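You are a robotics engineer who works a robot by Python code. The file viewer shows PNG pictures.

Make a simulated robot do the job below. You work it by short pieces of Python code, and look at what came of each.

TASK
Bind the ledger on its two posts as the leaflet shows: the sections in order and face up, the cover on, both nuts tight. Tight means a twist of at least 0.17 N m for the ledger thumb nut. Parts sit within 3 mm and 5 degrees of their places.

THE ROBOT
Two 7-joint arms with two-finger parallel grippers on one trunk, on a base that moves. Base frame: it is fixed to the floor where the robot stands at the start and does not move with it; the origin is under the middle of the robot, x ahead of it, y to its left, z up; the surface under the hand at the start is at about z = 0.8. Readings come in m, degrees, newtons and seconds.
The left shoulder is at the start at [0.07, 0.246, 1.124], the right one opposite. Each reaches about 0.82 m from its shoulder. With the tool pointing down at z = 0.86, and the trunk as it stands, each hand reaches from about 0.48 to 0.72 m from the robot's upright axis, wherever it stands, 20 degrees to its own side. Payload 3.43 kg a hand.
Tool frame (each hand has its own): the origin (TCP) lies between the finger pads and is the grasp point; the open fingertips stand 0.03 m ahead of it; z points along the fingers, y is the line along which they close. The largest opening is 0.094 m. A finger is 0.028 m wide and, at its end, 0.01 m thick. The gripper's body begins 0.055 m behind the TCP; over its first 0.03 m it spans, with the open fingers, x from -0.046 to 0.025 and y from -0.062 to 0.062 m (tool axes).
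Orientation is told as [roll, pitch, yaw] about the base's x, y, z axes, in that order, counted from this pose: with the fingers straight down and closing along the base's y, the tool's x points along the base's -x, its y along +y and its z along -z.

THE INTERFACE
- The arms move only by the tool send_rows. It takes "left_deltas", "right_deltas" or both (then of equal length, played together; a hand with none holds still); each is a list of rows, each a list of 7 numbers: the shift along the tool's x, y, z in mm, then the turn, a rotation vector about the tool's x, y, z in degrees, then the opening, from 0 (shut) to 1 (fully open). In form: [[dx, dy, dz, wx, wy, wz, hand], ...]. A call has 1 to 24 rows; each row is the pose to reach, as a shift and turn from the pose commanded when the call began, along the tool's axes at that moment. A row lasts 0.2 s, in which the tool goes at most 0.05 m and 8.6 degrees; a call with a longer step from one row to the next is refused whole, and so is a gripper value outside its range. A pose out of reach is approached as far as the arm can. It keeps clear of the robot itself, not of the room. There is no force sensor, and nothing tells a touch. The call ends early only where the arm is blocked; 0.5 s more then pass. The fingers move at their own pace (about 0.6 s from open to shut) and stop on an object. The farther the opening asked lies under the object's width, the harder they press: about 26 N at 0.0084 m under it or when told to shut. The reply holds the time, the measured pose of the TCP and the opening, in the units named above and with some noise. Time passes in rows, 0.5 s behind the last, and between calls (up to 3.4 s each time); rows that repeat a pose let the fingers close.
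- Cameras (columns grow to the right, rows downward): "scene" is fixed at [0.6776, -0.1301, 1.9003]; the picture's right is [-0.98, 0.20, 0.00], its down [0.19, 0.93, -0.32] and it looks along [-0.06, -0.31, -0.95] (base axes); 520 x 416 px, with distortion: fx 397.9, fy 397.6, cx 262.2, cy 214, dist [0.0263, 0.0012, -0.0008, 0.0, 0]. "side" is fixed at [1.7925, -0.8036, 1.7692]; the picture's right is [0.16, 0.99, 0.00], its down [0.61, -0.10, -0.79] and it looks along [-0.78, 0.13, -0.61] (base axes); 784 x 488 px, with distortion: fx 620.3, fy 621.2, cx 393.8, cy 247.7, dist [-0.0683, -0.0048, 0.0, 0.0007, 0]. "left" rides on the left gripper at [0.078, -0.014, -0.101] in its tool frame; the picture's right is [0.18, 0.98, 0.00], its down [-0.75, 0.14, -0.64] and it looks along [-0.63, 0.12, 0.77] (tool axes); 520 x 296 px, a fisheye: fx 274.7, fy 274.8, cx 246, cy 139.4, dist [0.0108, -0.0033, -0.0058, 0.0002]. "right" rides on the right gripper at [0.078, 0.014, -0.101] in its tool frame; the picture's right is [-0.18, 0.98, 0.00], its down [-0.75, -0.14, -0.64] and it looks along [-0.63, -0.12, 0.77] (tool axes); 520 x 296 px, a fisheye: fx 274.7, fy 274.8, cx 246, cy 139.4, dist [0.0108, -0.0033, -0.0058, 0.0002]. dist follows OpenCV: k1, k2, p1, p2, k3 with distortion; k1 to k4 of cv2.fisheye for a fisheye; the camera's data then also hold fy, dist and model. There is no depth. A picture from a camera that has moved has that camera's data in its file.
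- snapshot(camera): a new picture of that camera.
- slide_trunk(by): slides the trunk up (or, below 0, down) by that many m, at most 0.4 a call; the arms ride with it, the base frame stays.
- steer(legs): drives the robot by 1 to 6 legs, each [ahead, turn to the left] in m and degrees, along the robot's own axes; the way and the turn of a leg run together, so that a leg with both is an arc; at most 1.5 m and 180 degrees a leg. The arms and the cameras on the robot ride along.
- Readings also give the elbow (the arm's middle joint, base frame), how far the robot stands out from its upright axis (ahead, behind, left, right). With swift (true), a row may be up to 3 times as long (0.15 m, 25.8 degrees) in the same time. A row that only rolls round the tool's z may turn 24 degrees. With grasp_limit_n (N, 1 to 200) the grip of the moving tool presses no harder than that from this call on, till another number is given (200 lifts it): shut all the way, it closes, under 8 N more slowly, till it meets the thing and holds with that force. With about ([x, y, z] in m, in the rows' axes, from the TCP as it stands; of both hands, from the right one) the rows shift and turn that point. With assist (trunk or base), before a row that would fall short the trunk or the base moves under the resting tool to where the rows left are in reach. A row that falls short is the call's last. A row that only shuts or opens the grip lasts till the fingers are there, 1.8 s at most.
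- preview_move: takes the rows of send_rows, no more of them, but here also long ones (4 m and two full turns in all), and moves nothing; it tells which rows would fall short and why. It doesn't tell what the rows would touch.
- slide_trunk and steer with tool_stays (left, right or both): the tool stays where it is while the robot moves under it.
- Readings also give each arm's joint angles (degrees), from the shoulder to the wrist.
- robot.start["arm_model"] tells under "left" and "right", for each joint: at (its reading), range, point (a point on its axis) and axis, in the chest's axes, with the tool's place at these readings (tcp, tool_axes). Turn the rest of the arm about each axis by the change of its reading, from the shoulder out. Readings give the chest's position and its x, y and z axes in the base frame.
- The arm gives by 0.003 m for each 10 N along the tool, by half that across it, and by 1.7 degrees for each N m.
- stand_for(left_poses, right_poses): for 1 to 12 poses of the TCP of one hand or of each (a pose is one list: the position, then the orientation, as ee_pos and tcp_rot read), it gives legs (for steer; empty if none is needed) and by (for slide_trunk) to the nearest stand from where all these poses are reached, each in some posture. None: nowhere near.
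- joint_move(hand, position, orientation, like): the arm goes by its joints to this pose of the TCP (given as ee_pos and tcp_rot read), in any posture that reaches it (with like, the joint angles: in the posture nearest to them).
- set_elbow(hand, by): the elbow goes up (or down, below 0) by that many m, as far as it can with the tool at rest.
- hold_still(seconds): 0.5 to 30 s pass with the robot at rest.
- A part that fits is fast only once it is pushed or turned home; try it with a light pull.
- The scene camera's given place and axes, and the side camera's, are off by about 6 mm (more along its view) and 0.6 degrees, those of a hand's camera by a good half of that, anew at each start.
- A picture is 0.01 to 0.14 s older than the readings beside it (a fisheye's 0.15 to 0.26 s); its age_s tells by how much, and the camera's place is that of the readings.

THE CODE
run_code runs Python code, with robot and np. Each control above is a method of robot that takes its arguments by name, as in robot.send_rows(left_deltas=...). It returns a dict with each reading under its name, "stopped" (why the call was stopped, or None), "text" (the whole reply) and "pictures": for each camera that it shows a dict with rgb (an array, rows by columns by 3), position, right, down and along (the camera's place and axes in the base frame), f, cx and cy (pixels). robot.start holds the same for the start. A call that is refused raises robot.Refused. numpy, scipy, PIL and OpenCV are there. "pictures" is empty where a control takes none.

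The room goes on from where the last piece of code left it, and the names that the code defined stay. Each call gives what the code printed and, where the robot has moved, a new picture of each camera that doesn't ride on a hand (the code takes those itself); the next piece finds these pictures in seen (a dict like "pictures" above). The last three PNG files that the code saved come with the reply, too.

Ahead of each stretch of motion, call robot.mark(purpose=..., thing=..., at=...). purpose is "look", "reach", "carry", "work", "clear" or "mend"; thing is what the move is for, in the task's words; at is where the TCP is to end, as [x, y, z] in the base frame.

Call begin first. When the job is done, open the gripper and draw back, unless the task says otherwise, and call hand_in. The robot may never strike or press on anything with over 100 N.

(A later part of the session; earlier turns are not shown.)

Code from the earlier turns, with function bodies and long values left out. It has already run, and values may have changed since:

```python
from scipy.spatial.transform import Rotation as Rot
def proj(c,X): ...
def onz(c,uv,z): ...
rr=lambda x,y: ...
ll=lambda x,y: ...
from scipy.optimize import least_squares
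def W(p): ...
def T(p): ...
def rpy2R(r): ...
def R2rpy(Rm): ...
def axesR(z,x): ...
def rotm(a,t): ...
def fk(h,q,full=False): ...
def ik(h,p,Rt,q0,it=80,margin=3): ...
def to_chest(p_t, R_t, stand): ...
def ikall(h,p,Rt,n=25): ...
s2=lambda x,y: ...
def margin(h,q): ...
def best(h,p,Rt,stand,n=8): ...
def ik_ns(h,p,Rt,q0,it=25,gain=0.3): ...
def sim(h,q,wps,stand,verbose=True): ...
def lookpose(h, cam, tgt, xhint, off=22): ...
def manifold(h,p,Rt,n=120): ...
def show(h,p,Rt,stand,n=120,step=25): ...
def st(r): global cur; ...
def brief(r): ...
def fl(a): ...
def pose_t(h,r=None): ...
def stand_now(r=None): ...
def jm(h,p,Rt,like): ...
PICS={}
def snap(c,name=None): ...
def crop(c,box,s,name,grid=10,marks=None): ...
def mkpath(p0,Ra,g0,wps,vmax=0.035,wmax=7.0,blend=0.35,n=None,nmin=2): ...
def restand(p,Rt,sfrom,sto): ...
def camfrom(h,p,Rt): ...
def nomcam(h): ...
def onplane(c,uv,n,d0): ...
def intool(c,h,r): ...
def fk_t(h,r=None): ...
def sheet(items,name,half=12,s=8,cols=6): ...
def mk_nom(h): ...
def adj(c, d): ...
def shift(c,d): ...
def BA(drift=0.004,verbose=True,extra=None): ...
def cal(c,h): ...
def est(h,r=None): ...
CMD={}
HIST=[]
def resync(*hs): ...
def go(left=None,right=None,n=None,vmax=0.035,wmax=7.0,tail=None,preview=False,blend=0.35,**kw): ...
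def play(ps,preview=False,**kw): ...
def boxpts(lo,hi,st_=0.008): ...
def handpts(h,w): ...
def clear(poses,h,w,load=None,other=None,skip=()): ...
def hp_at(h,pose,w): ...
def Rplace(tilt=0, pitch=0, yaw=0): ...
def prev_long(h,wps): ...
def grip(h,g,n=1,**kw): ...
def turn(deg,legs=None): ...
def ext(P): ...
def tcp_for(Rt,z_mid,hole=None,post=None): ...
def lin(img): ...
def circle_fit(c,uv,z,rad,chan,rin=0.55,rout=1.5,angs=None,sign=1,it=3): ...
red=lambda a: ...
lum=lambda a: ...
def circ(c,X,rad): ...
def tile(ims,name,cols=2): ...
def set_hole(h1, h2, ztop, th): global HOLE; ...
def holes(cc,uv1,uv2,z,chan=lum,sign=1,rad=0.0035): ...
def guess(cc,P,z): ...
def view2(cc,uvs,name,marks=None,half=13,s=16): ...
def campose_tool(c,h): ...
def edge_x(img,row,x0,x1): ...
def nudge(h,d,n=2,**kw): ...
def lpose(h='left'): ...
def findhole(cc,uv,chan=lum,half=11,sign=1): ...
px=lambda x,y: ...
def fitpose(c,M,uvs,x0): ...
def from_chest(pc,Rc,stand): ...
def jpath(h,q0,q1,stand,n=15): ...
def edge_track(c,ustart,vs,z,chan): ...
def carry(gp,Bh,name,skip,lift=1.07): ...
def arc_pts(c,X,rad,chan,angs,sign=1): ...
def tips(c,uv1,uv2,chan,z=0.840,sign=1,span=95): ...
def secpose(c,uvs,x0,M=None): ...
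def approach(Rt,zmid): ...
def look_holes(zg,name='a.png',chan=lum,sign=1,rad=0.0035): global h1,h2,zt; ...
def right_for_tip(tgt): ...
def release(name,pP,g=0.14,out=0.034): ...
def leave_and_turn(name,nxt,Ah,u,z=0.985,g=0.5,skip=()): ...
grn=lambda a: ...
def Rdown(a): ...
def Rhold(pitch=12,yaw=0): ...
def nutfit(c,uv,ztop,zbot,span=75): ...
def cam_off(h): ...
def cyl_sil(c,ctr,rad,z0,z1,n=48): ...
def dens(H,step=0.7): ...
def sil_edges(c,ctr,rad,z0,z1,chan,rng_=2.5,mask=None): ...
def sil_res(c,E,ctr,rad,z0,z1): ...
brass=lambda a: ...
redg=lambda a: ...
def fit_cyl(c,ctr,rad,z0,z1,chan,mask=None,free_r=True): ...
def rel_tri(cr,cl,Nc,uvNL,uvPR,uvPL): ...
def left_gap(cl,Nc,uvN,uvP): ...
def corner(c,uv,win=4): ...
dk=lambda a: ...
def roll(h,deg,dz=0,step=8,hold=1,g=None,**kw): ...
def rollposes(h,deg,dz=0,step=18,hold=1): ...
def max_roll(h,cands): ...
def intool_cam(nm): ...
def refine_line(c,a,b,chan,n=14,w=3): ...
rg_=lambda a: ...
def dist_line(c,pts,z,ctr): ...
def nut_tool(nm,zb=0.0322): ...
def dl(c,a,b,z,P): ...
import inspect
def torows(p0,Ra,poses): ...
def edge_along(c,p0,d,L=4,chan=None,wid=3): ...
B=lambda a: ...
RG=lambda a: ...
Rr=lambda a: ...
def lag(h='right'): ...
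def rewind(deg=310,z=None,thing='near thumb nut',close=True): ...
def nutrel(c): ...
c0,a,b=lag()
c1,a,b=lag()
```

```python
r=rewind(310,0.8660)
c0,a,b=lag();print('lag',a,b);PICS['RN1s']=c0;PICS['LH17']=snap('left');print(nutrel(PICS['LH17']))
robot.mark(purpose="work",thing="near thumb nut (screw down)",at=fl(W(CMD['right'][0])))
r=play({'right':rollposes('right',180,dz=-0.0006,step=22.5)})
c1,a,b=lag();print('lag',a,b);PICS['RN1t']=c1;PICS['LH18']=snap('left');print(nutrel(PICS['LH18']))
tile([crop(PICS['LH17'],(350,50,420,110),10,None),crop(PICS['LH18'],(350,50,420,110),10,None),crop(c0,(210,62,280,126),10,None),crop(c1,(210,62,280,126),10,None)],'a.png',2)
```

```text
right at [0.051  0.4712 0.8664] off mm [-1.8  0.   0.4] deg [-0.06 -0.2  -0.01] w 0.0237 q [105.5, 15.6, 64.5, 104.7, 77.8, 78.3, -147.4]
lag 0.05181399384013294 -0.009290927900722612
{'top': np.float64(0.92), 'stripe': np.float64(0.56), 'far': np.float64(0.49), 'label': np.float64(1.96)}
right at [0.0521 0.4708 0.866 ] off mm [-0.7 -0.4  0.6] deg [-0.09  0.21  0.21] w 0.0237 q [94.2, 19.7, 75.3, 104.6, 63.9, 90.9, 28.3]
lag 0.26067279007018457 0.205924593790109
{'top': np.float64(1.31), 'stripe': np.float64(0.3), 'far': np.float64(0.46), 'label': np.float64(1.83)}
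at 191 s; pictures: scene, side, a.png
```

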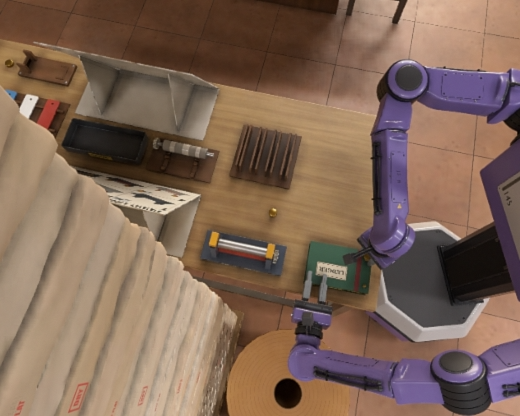

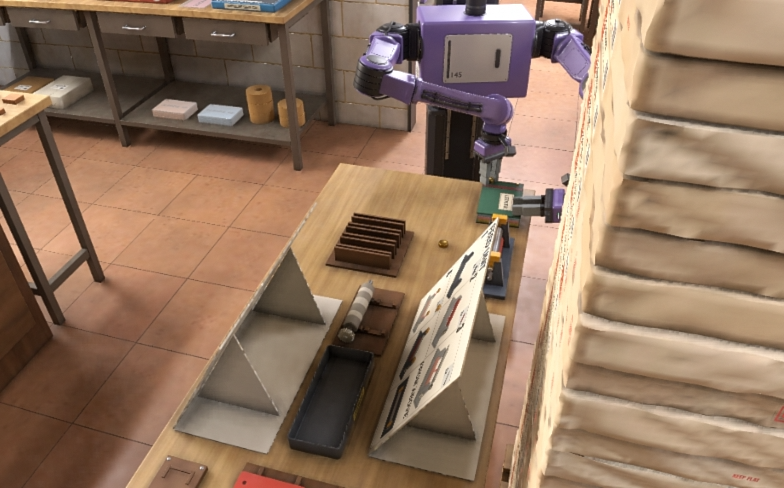

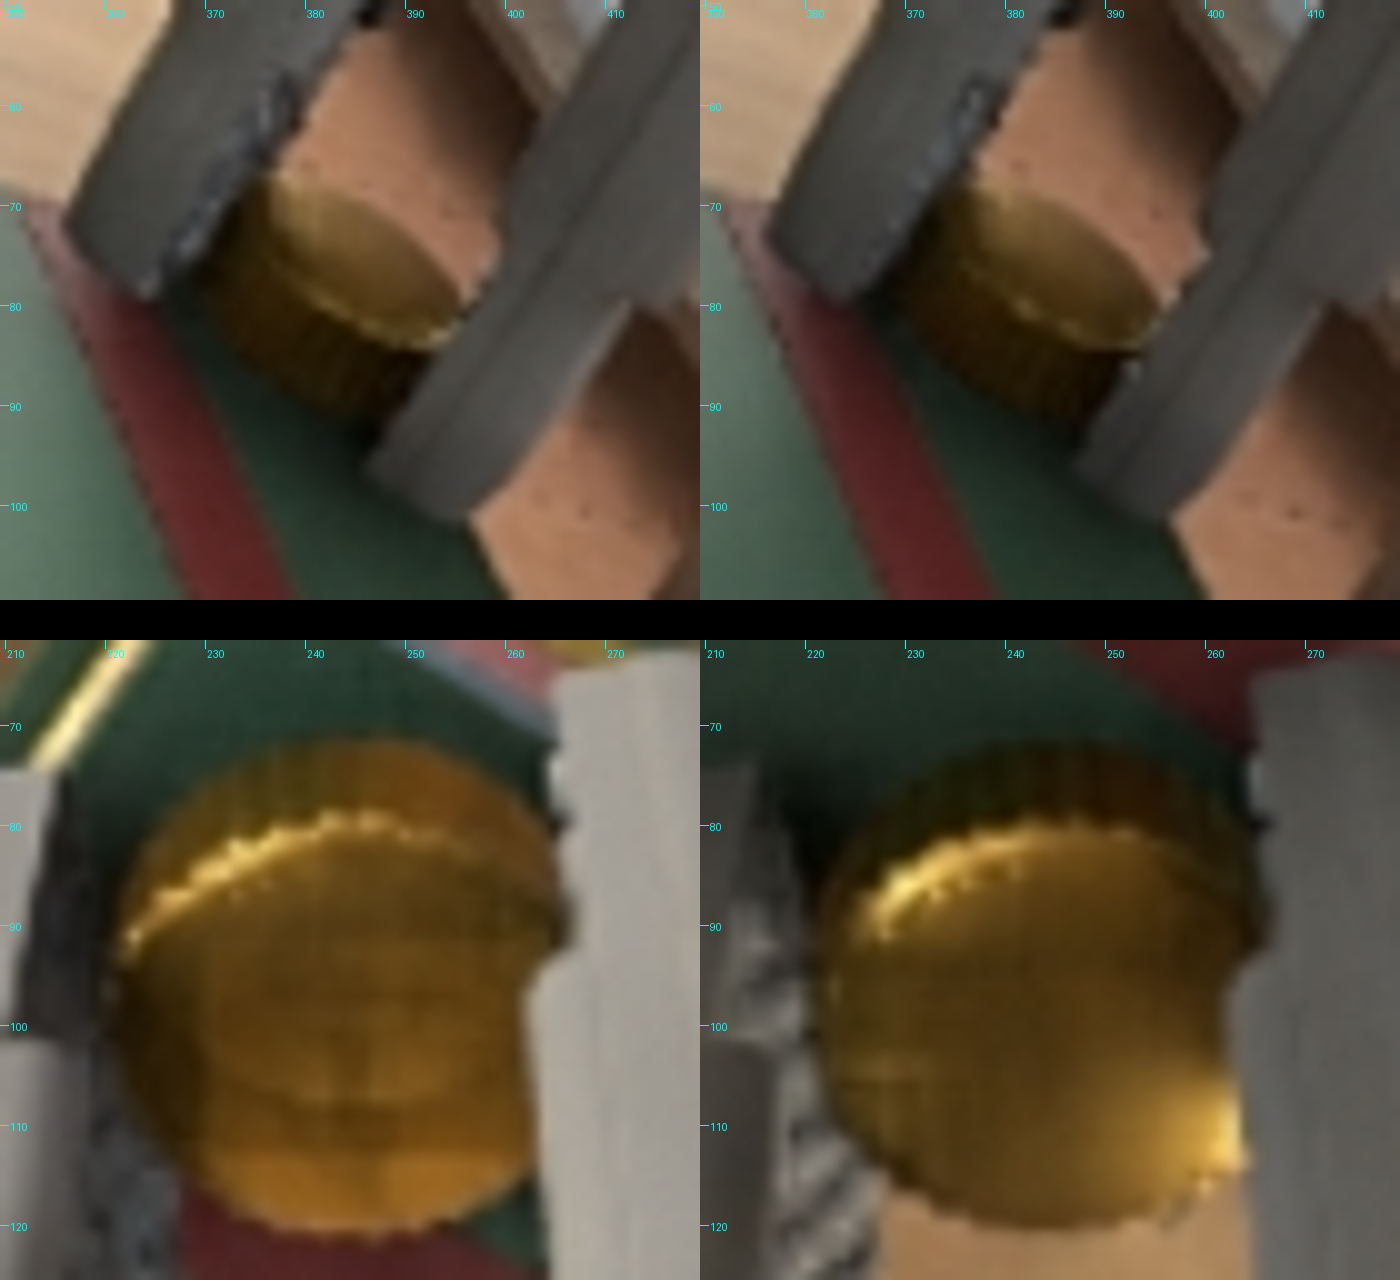

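```python
r=play({'right':rollposes('right',130,dz=-0.0003,step=22.5)})
c1,a,b=lag();print('lag',a,b);PICS['RN1u']=c1;PICS['LH19']=snap('left');print(nutrel(PICS['LH19']))
tile([crop(PICS['LH16'],(350,50,420,110),10,None),crop(PICS['LH19'],(350,50,420,110),10,None),crop(PICS['RN1r'],(190,40,300,126),6,None),crop(c1,(190,40,300,126),6,None)],'a.png',2)
```

```text
right at [0.0523 0.4713 0.8657] off mm [-0.5  0.1  0.6] deg [-0.11 -0.19 -0.1 ] w 0.0237 q [79.5, 21.4, 89.1, 104.6, 45.2, 106.8, 150.7]
lag -0.031048410584060163 -0.0967782677980339
{'top': np.float64(1.33), 'stripe': np.float64(-0.15), 'far': np.float64(0.43), 'label': np.float64(1.77)}
at 193 s; pictures: scene, side, a.png
```

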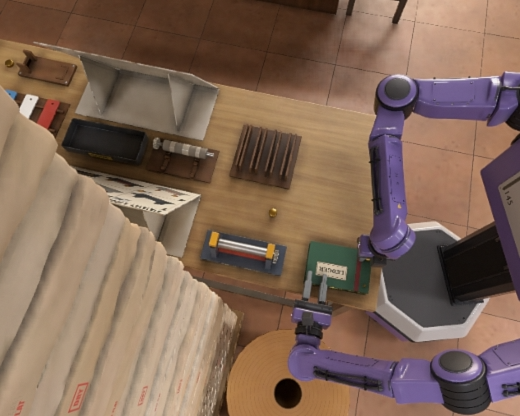

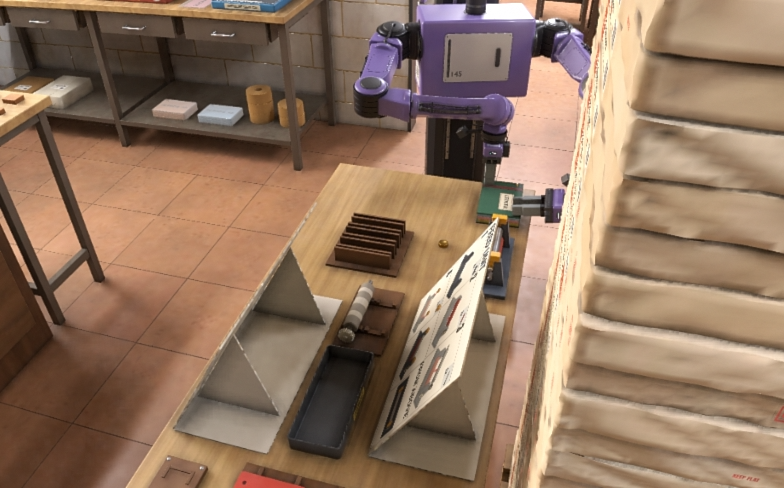

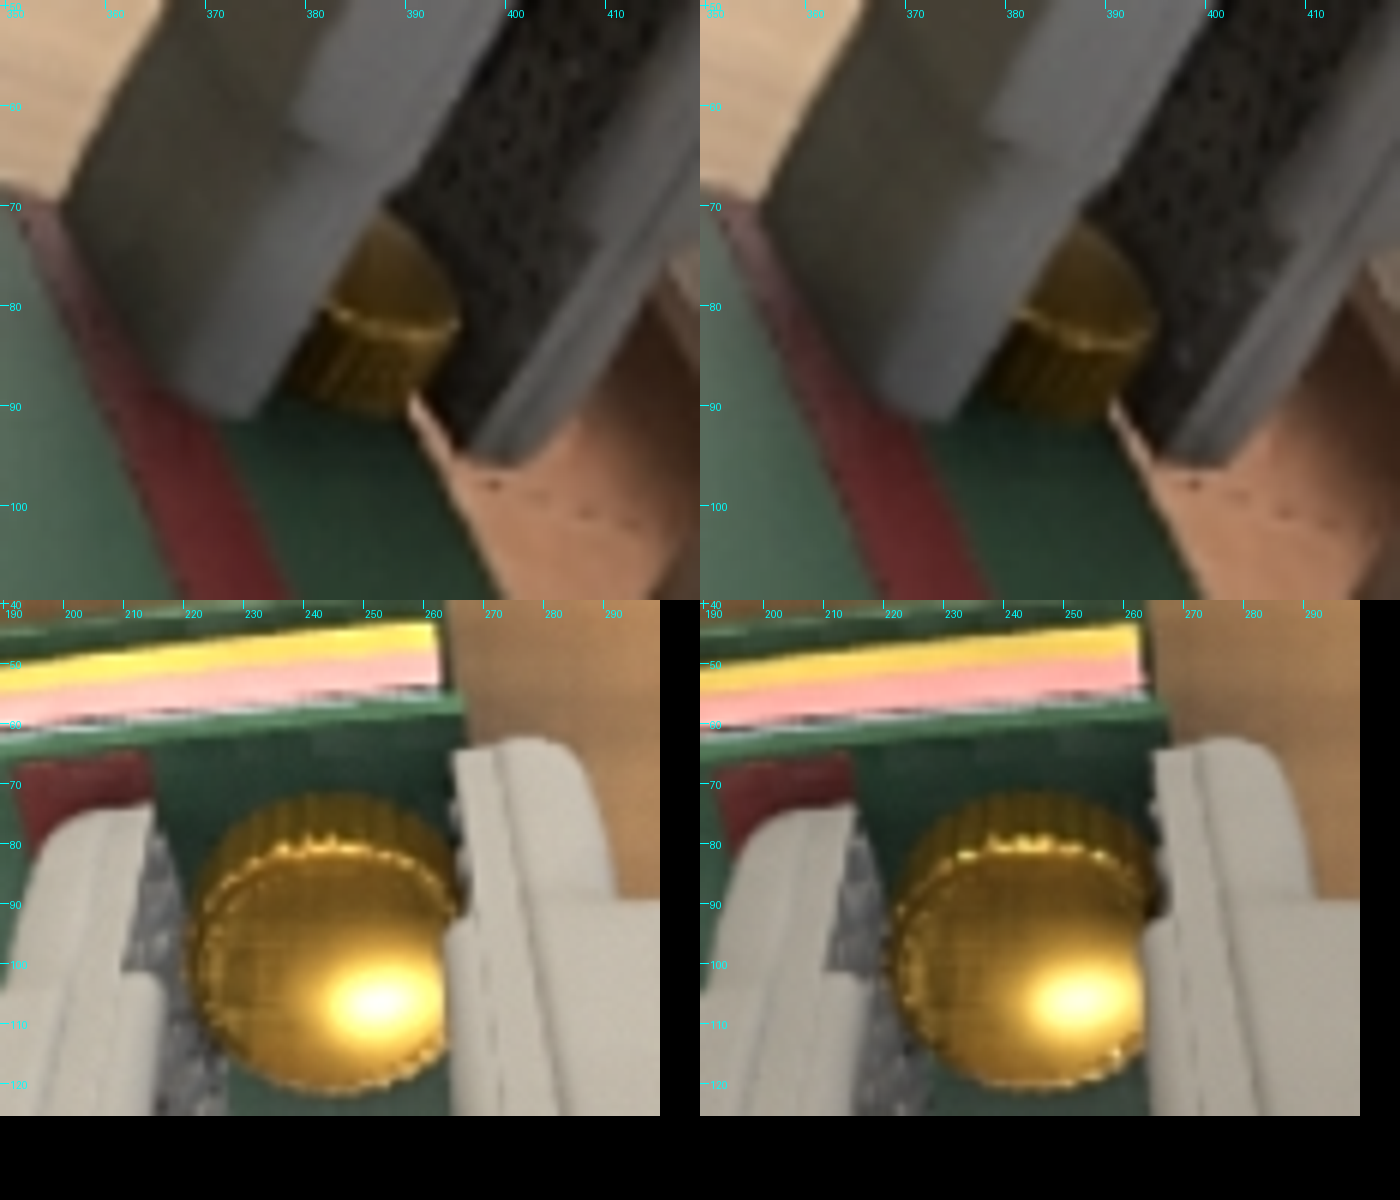

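```python
r=rewind(310,0.8648)
c0,a,b=lag();print('lag',a,b);PICS['RN1v']=c0;PICS['LH20']=snap('left');print(nutrel(PICS['LH20']))
robot.mark(purpose="work",thing="near thumb nut (screw down)",at=fl(W(CMD['right'][0])))
r=play({'right':rollposes('right',180,dz=-0.0005,step=22.5)})
c1,a,b=lag();print('lag',a,b);PICS['RN1w']=c1;PICS['LH21']=snap('left');print(nutrel(PICS['LH21']))
tile([crop(PICS['LH20'],(350,50,420,110),10,None),crop(PICS['LH21'],(350,50,420,110),10,None),crop(c0,(210,62,280,126),10,None),crop(c1,(210,62,280,126),10,None)],'a.png',2)
```

```text
right at [0.0502 0.471  0.8654] off mm [-2.6 -0.2  0.6] deg [ 0.18 -0.09  0.02] w 0.024 q [106.4, 15.4, 63.5, 105.1, 79.0, 76.8, -146.9]
lag 0.06033141358316569 0.015908927426013585
{'top': np.float64(1.71), 'stripe': np.float64(0.64), 'far': np.float64(0.59), 'label': np.float64(1.96)}
right at [0.0536 0.4714 0.8654] off mm [0.8 0.2 1.1] deg [ 0.1  -0.04  0.16] w 0.024 q [93.4, 19.7, 75.4, 104.5, 62.8, 90.8, 28.5]
lag 0.1474501029844388 0.16425334343452563
{'top': np.float64(2.23), 'stripe': np.float64(-0.02), 'far': np.float64(0.65), 'label': np.float64(1.72)}
at 200 s; pictures: scene, side, a.png
```

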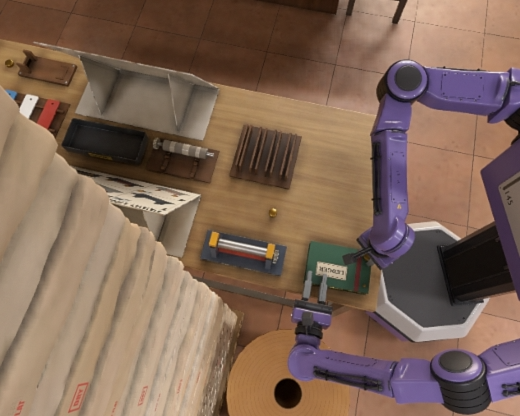

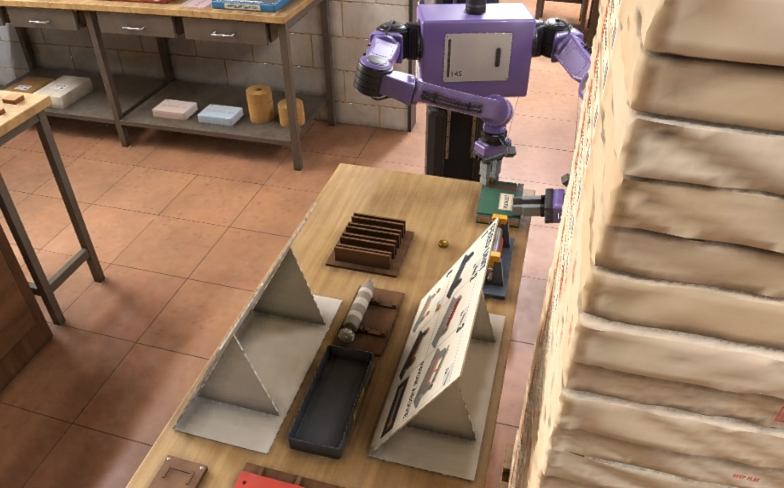

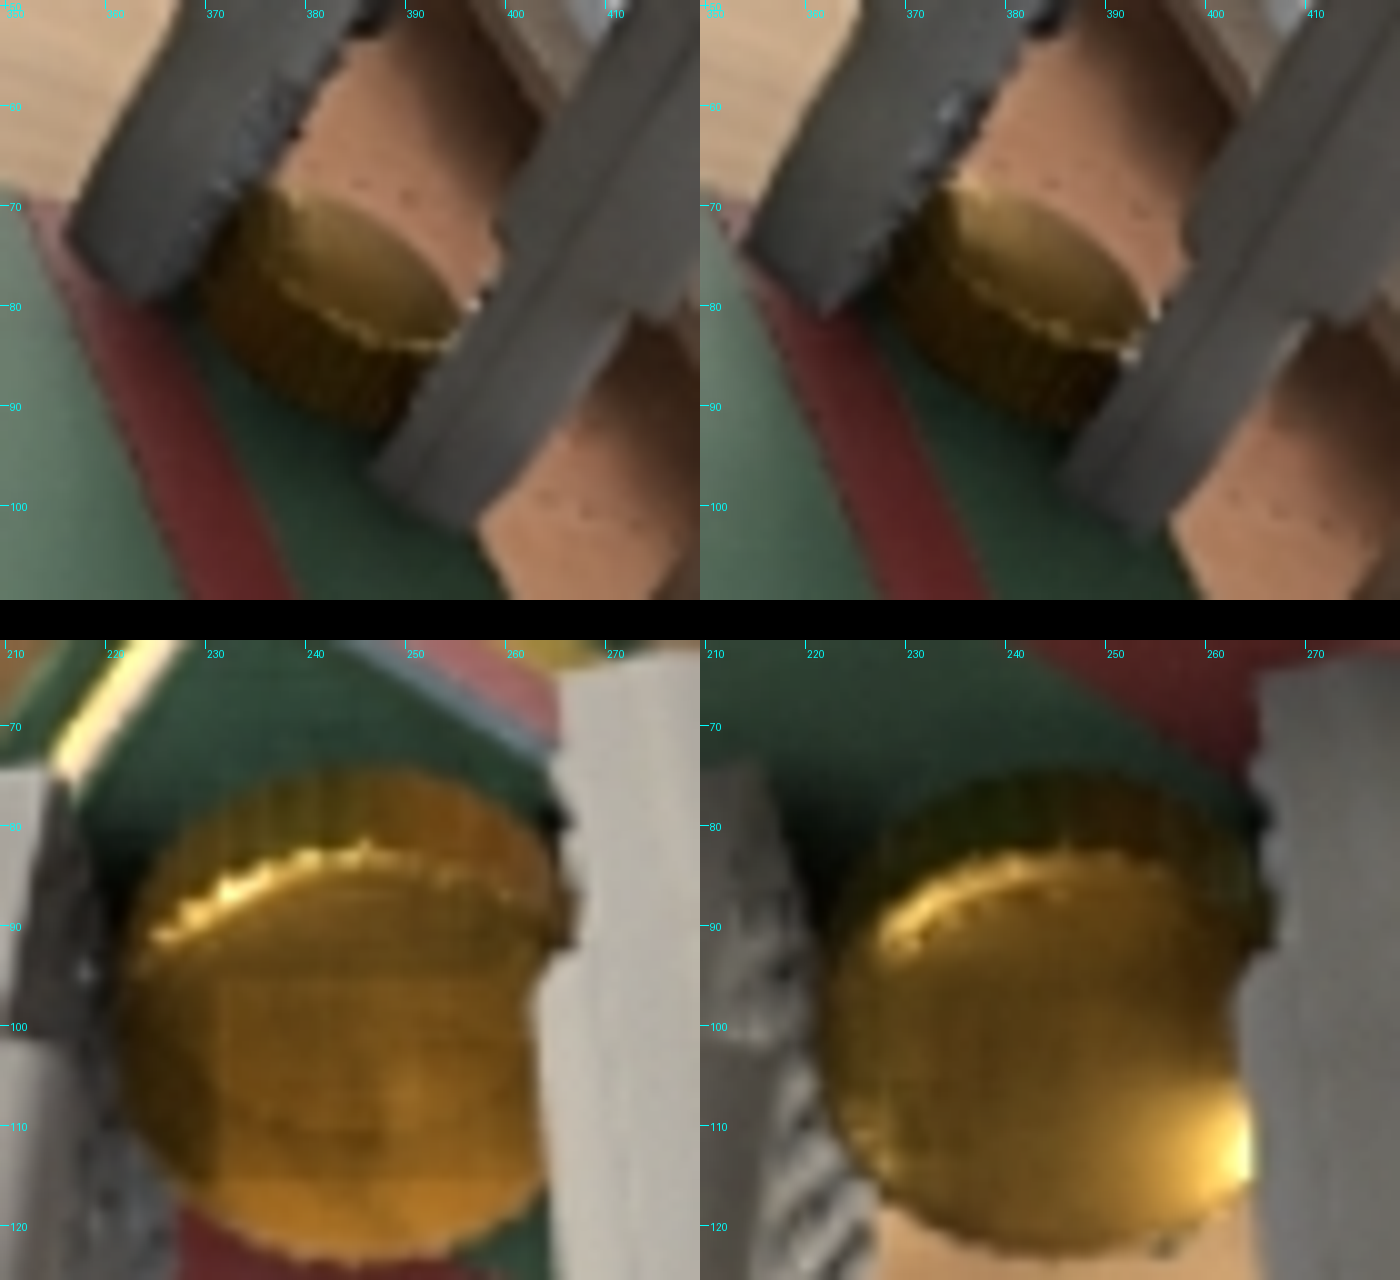

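```python
r=play({'right':rollposes('right',130,dz=-0.0003,step=22.5)})
c1,a,b=lag();print('lag',a,b);PICS['RN1x']=c1;PICS['LH22']=snap('left');print(nutrel(PICS['LH22']))
tile([crop(PICS['LH19'],(350,50,420,110),10,None),crop(PICS['LH22'],(350,50,420,110),10,None),crop(PICS['RN1u'],(190,40,300,126),6,None),crop(c1,(190,40,300,126),6,None)],'a.png',2)
```

```text
right at [0.052  0.4712 0.8649] off mm [-0.8  0.   0.9] deg [ 0.25 -0.14  0.13] w 0.024 q [79.7, 21.6, 88.6, 104.8, 45.9, 105.6, 151.2]
lag 0.027050378809921834 0.13442668172861147
{'top': np.float64(-1.46), 'stripe': np.float64(0.02), 'far': np.float64(1.22), 'label': np.float64(2.22)}
at 202 s; pictures: scene, side, a.png
```

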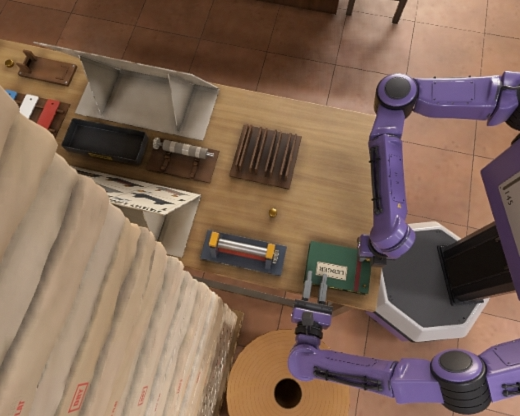

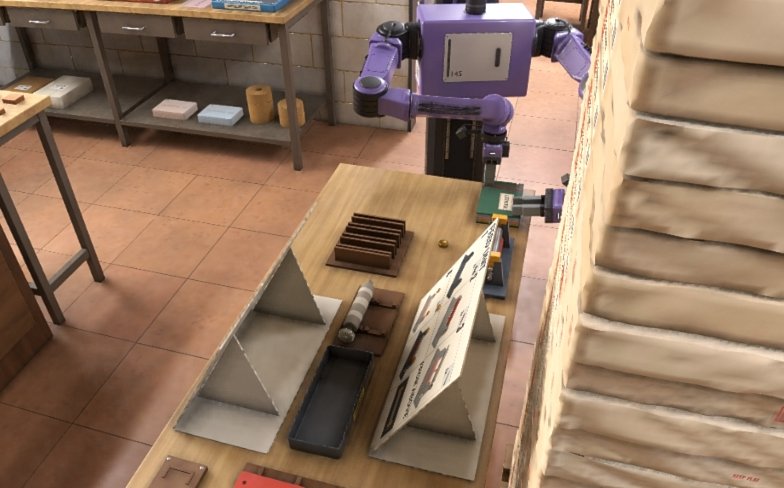

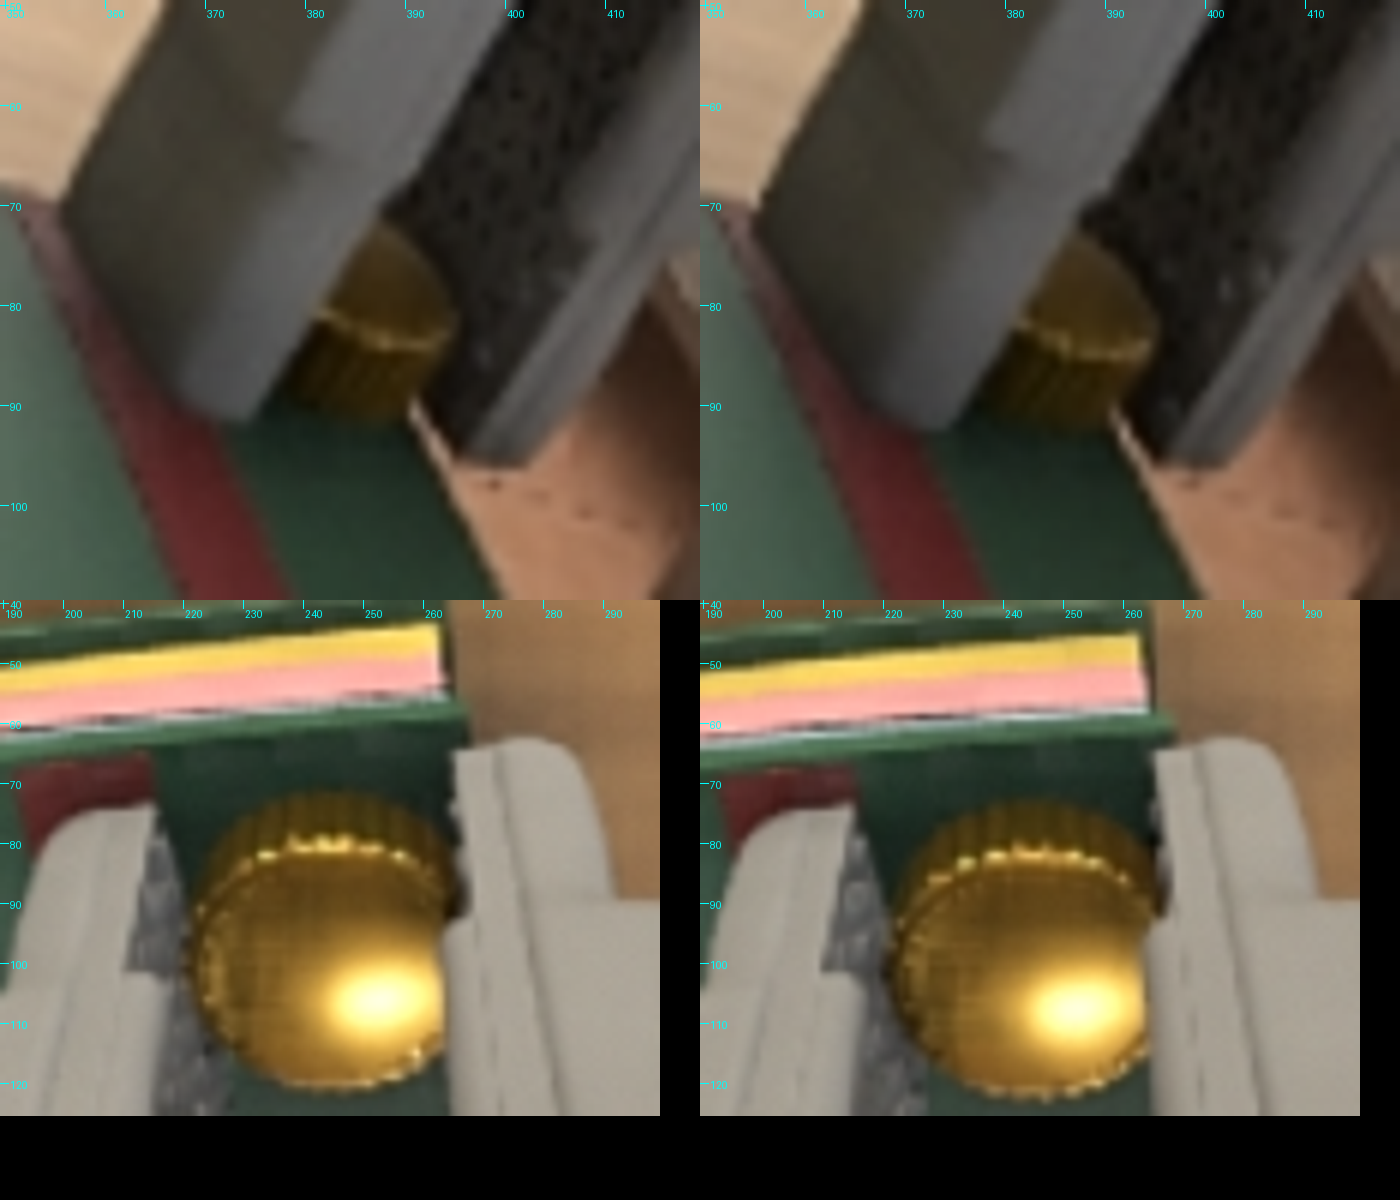

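```python
c=cal(PICS['LH10'],'left')
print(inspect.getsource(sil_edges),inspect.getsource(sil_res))
for zc in (0.831,0.833):
    sp=refine_line(c,(365,84),(397,155),RG)   # stripe edge on the spine side
    s2=refine_line(c,(356,84),(387,155),RG)
    ed=refine_line(c,(402,112),(415,141),Rr)
    def ln(pts):
        X=np.array([T(onz(c,p,zc))[:2] for p in pts]);m=X.mean(0);t=np.linalg.svd(X-m)[2][0];t*=np.sign(t[1]);return m,t
    m,t=ln(sp);m2,t2=ln(s2);m3,t3=ln(ed);n=np.array([t[1],-t[0]])
    print('stripe',m,np.degrees(np.arctan2(-t[0],t[1])),'width',(m2-m)@n*1000,'spine',(m3-m)@n*1000)
    fp=T(onz(c,(408.3,153.3),zc));print('far post base',fp,(fp[:2]-m)@n*1000)
    off=(fp[:2]-m)@n
    # nut top centre
    for uv in [(384.5,73.7)]:
        s=least_squares(lambda x:proj(c,W(np.r_[m+n*off+t*x[0],x[1]]))[0]-uv,[-0.03,0.845],x_scale=1e-3)
        P=m+n*off+t*s.x[0];print('nut top above cover',(s.x[1]-zc)*1000,'post dist',np.linalg.norm(P-fp[:2])*1000)
crop(c,(350,50,430,170),9,'a.png',10,[(408.3,153.3),(384.5,73.7)]+list(sp)+list(ed));
```

```text
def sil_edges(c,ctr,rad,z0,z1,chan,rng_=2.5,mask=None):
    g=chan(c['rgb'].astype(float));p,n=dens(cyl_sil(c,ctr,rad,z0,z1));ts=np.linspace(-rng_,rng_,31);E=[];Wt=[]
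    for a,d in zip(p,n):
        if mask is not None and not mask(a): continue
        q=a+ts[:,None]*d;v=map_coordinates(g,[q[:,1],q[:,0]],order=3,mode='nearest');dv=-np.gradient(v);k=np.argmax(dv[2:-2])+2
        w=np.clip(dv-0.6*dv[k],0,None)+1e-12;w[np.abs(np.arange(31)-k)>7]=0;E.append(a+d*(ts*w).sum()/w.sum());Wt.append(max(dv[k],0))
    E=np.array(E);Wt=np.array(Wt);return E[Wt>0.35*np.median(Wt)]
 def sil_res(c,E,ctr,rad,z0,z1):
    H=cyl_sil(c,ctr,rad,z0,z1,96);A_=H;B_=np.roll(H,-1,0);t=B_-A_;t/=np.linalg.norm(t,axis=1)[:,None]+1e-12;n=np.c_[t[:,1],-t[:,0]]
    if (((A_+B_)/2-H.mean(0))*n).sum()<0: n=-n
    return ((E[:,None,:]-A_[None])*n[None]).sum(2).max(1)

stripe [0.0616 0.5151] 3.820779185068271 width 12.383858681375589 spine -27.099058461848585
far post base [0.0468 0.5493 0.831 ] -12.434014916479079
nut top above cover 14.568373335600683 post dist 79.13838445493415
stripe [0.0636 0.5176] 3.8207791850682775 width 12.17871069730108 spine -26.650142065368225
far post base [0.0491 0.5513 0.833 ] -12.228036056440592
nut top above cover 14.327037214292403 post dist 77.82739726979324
at 202 s; pictures: a.png
```

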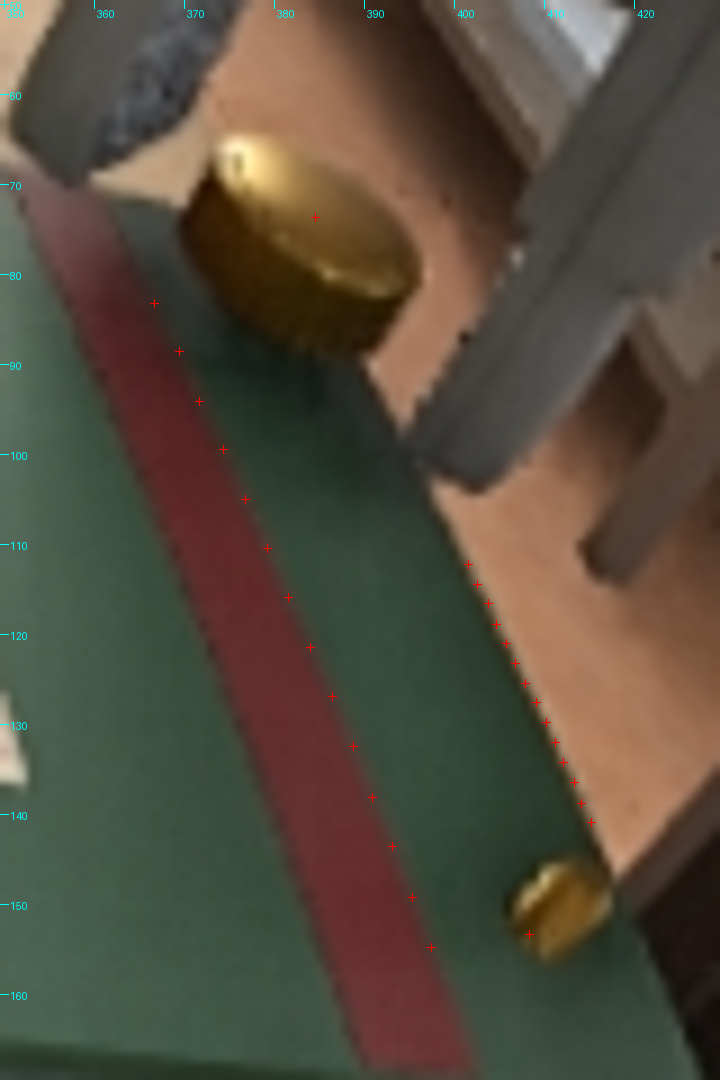

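```python
r=rewind(310,0.8645)
c0,a,b=lag();print('lag',a,b);PICS['RN1y']=c0;PICS['LH23']=snap('left');print(nutrel(PICS['LH23']))
robot.mark(purpose="work",thing="near thumb nut (screw down)",at=fl(W(CMD['right'][0])))
r=play({'right':rollposes('right',180,dz=-0.0005,step=22.5)})
c1,a,b=lag();print('lag',a,b);PICS['RN1z']=c1;PICS['LH24']=snap('left');print(nutrel(PICS['LH24']))
tile([crop(PICS['LH23'],(350,50,420,110),10,None),crop(PICS['LH24'],(350,50,420,110),10,None),crop(c0,(210,62,280,126),10,None),crop(c1,(210,62,280,126),10,None)],'a.png',2)
```

```text
right at [0.0517 0.4709 0.8651] off mm [-1.1 -0.3  0.6] deg [-0.21 -0.2   0.21] w 0.0239 q [106.5, 15.1, 63.5, 104.7, 79.1, 77.2, -147.4]
lag 0.33261111001014687 0.21022604564300024
{'top': np.float64(2.5), 'stripe': np.float64(0.61), 'far': np.float64(1.14), 'label': np.float64(2.26)}
right at [0.0495 0.4708 0.8642] off mm [-3.3 -0.4  0.2] deg [0.15 0.12 0.38] w 0.024 q [95.3, 19.5, 74.6, 104.9, 65.1, 89.9, 28.6]
lag 0.43211506199692457 0.37901972430170733
{'top': np.float64(3.01), 'stripe': np.float64(0.03), 'far': np.float64(1.69), 'label': np.float64(2.59)}
at 208 s; pictures: scene, side, a.png
```

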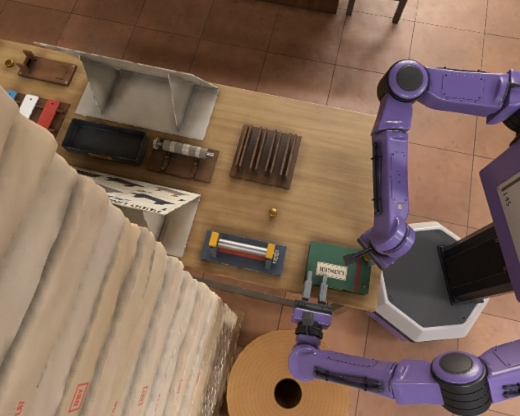

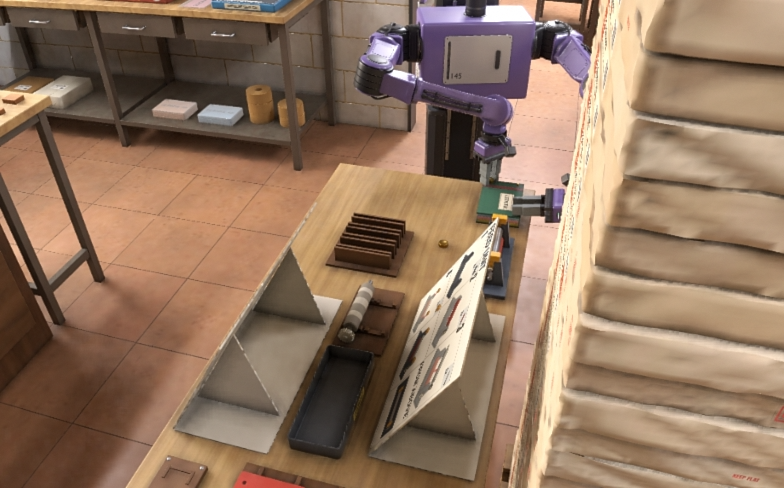

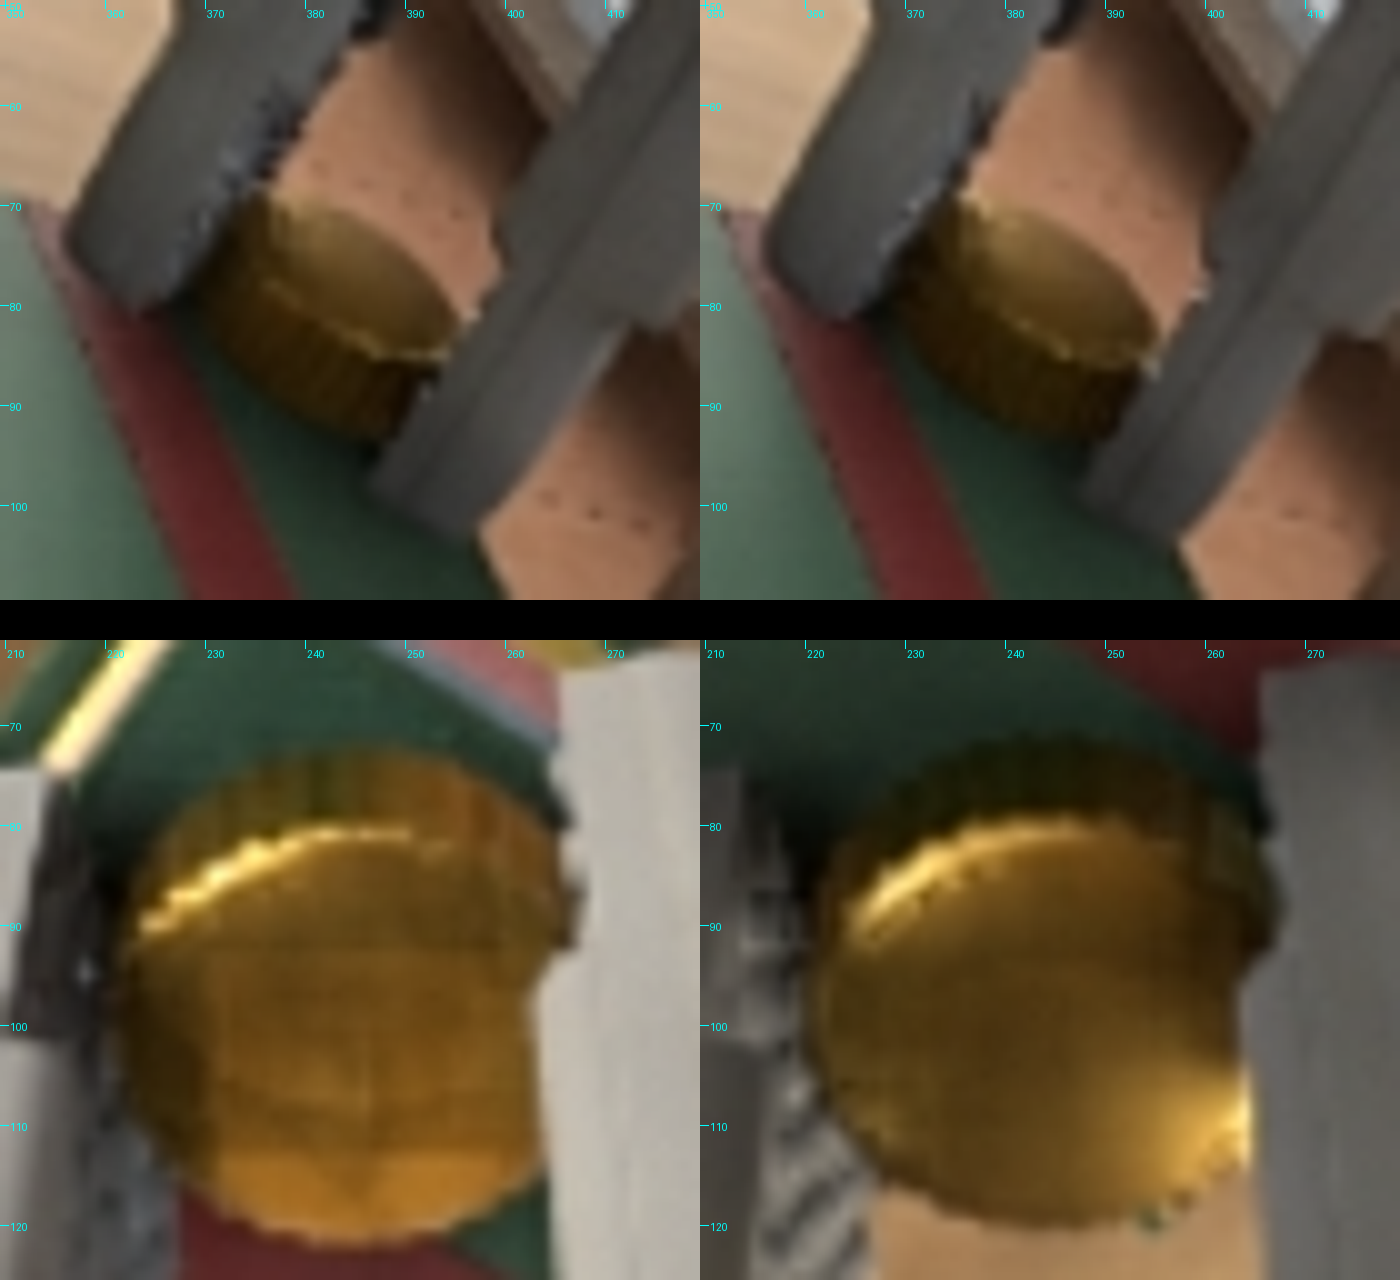

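```python
import cv2
def shift(a,b,box):
    x0,y0,x1,y1=box
    A=a['rgb'].astype(np.float32).mean(2);Bb=b['rgb'].astype(np.float32).mean(2)
    M=np.array([[1,0,x0],[0,1,y0]],np.float32)
    try:
        cc,M=cv2.findTransformECC(A[y0:y1,x0:x1].copy(),Bb,M,cv2.MOTION_TRANSLATION,(3,100,1e-6),None,1)
        return np.round([M[0,2]-x0,M[1,2]-y0],2)
    except Exception as e: return None
boxes={'farpost':(402,141,421,160),'labelR':(325,100,356,140),'labelL':(236,82,262,125),'gear':(60,20,100,100),'cornerFL':(200,36,222,52),'cornerNR':(415,160,435,180)}
for k in ['LH%d'%i for i in range(11,25)]:
    print(k,{n:shift(PICS['LH11'],PICS[k],b).tolist() for n,b in boxes.items()})
tile([crop(PICS[k],(190,25,440,205),4,None,20) for k in('LH11','LH24')],'a.png',2)
```

```text
LH11 {'farpost': [0.0, 0.0], 'labelR': [0.0, 0.0], 'labelL': [0.0, 0.0], 'gear': [0.0, 0.0], 'cornerFL': [0.0, 0.0], 'cornerNR': [0.0, 0.0]}
LH12 {'farpost': [-0.15000000596046448, 0.2199999988079071], 'labelR': [-0.23000000417232513, 0.3700000047683716], 'labelL': [-0.550000011920929, 0.20000000298023224], 'gear': [-0.6000000238418579, 0.33000001311302185], 'cornerFL': [-0.07999999821186066, 0.07000000029802322], 'cornerNR': [0.009999999776482582, 0.7599999904632568]}
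LH13 {'farpost': [-0.6800000071525574, -0.6700000166893005], 'labelR': [-0.8399999737739563, -0.019999999552965164], 'labelL': [-1.1100000143051147, 0.05000000074505806], 'gear': [-0.6200000047683716, 0.17000000178813934], 'cornerFL': [-0.7699999809265137, 0.10999999940395355], 'cornerNR': [-0.3499999940395355, 0.18000000715255737]}
LH14 {'farpost': [-0.1899999976158142, 0.23999999463558197], 'labelR': [0.4000000059604645, 1.0299999713897705], 'labelL': [-0.33000001311302185, 0.23000000417232513], 'gear': [-0.20000000298023224, 0.05000000074505806], 'cornerFL': [0.3199999928474426, 0.30000001192092896], 'cornerNR': [0.3100000023841858, 1.2599999904632568]}
LH15 {'farpost': [-0.10000000149011612, 0.27000001072883606], 'labelR': [0.3199999928474426, 1.190000057220459], 'labelL': [-0.41999998688697815, 0.47999998927116394], 'gear': [-0.41999998688697815, 0.28999999165534973], 'cornerFL': [0.1899999976158142, 0.3799999952316284], 'cornerNR': [0.3799999952316284, 1.5299999713897705]}
LH16 {'farpost': [-0.1599999964237213, -0.41999998688697815], 'labelR': [0.4099999964237213, 1.1100000143051147], 'labelL': [-0.20999999344348907, 0.7599999904632568], 'gear': [-0.15000000596046448, 0.5099999904632568], 'cornerFL': [0.15000000596046448, 0.3100000023841858], 'cornerNR': [0.49000000953674316, 1.190000057220459]}
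LH17 {'farpost': [0.20999999344348907, 0.2800000011920929], 'labelR': [0.7799999713897705, 1.2899999618530273], 'labelL': [0.4099999964237213, 0.6299999952316284], 'gear': [0.33000001311302185, 0.1899999976158142], 'cornerFL': [1.0199999809265137, 0.1899999976158142], 'cornerNR': [0.8600000143051147, 1.7000000476837158]}
LH18 {'farpost': [0.18000000715255737, 0.27000001072883606], 'labelR': [0.75, 1.1399999856948853], 'labelL': [0.10999999940395355, 0.25999999046325684], 'gear': [0.3700000047683716, 0.17000000178813934], 'cornerFL': [0.8999999761581421, 0.14000000059604645], 'cornerNR': [0.699999988079071, 1.5800000429153442]}
LH19 {'farpost': [-0.28999999165534973, -0.4399999976158142], 'labelR': [0.23000000417232513, 0.8100000023841858], 'labelL': [-0.49000000953674316, 0.27000001072883606], 'gear': [-0.07999999821186066, 0.20000000298023224], 'cornerFL': [0.3199999928474426, 0.28999999165534973], 'cornerNR': [0.2800000011920929, 1.2100000381469727]}
LH20 {'farpost': [0.3400000035762787, 0.1899999976158142], 'labelR': [0.9200000166893005, 1.309999942779541], 'labelL': [0.46000000834465027, 0.4099999964237213], 'gear': [0.5099999904632568, 0.12999999523162842], 'cornerFL': [1.340000033378601, 0.30000001192092896], 'cornerNR': [0.9200000166893005, 1.8700000047683716]}
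LH21 {'farpost': [-0.27000001072883606, -0.18000000715255737], 'labelR': [0.029999999329447746, 0.49000000953674316], 'labelL': [-0.20000000298023224, 0.07999999821186066], 'gear': [0.2800000011920929, 0.15000000596046448], 'cornerFL': [0.3799999952316284, 0.3799999952316284], 'cornerNR': [0.4099999964237213, 0.9599999785423279]}
LH22 {'farpost': [-0.07000000029802322, -0.14000000059604645], 'labelR': [0.36000001430511475, 1.2400000095367432], 'labelL': [0.03999999910593033, 0.5299999713897705], 'gear': [-0.07000000029802322, 0.47999998927116394], 'cornerFL': [1.0199999809265137, 0.5], 'cornerNR': [0.6700000166893005, 1.9299999475479126]}
LH23 {'farpost': [0.3400000035762787, 0.38999998569488525], 'labelR': [0.9300000071525574, 1.350000023841858], 'labelL': [0.800000011920929, 0.5], 'gear': [0.49000000953674316, 0.3499999940395355], 'cornerFL': [1.6699999570846558, 0.49000000953674316], 'cornerNR': [1.0, 2.1600000858306885]}
LH24 {'farpost': [0.05000000074505806, 0.9300000071525574], 'labelR': [0.2199999988079071, 1.4700000286102295], 'labelL': [-0.07000000029802322, 0.3799999952316284], 'gear': [-0.14000000059604645, 0.49000000953674316], 'cornerFL': [1.3700000047683716, 0.7400000095367432], 'cornerNR': [0.8500000238418579, 2.7899999618530273]}
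at 208 s; pictures: a.png
```

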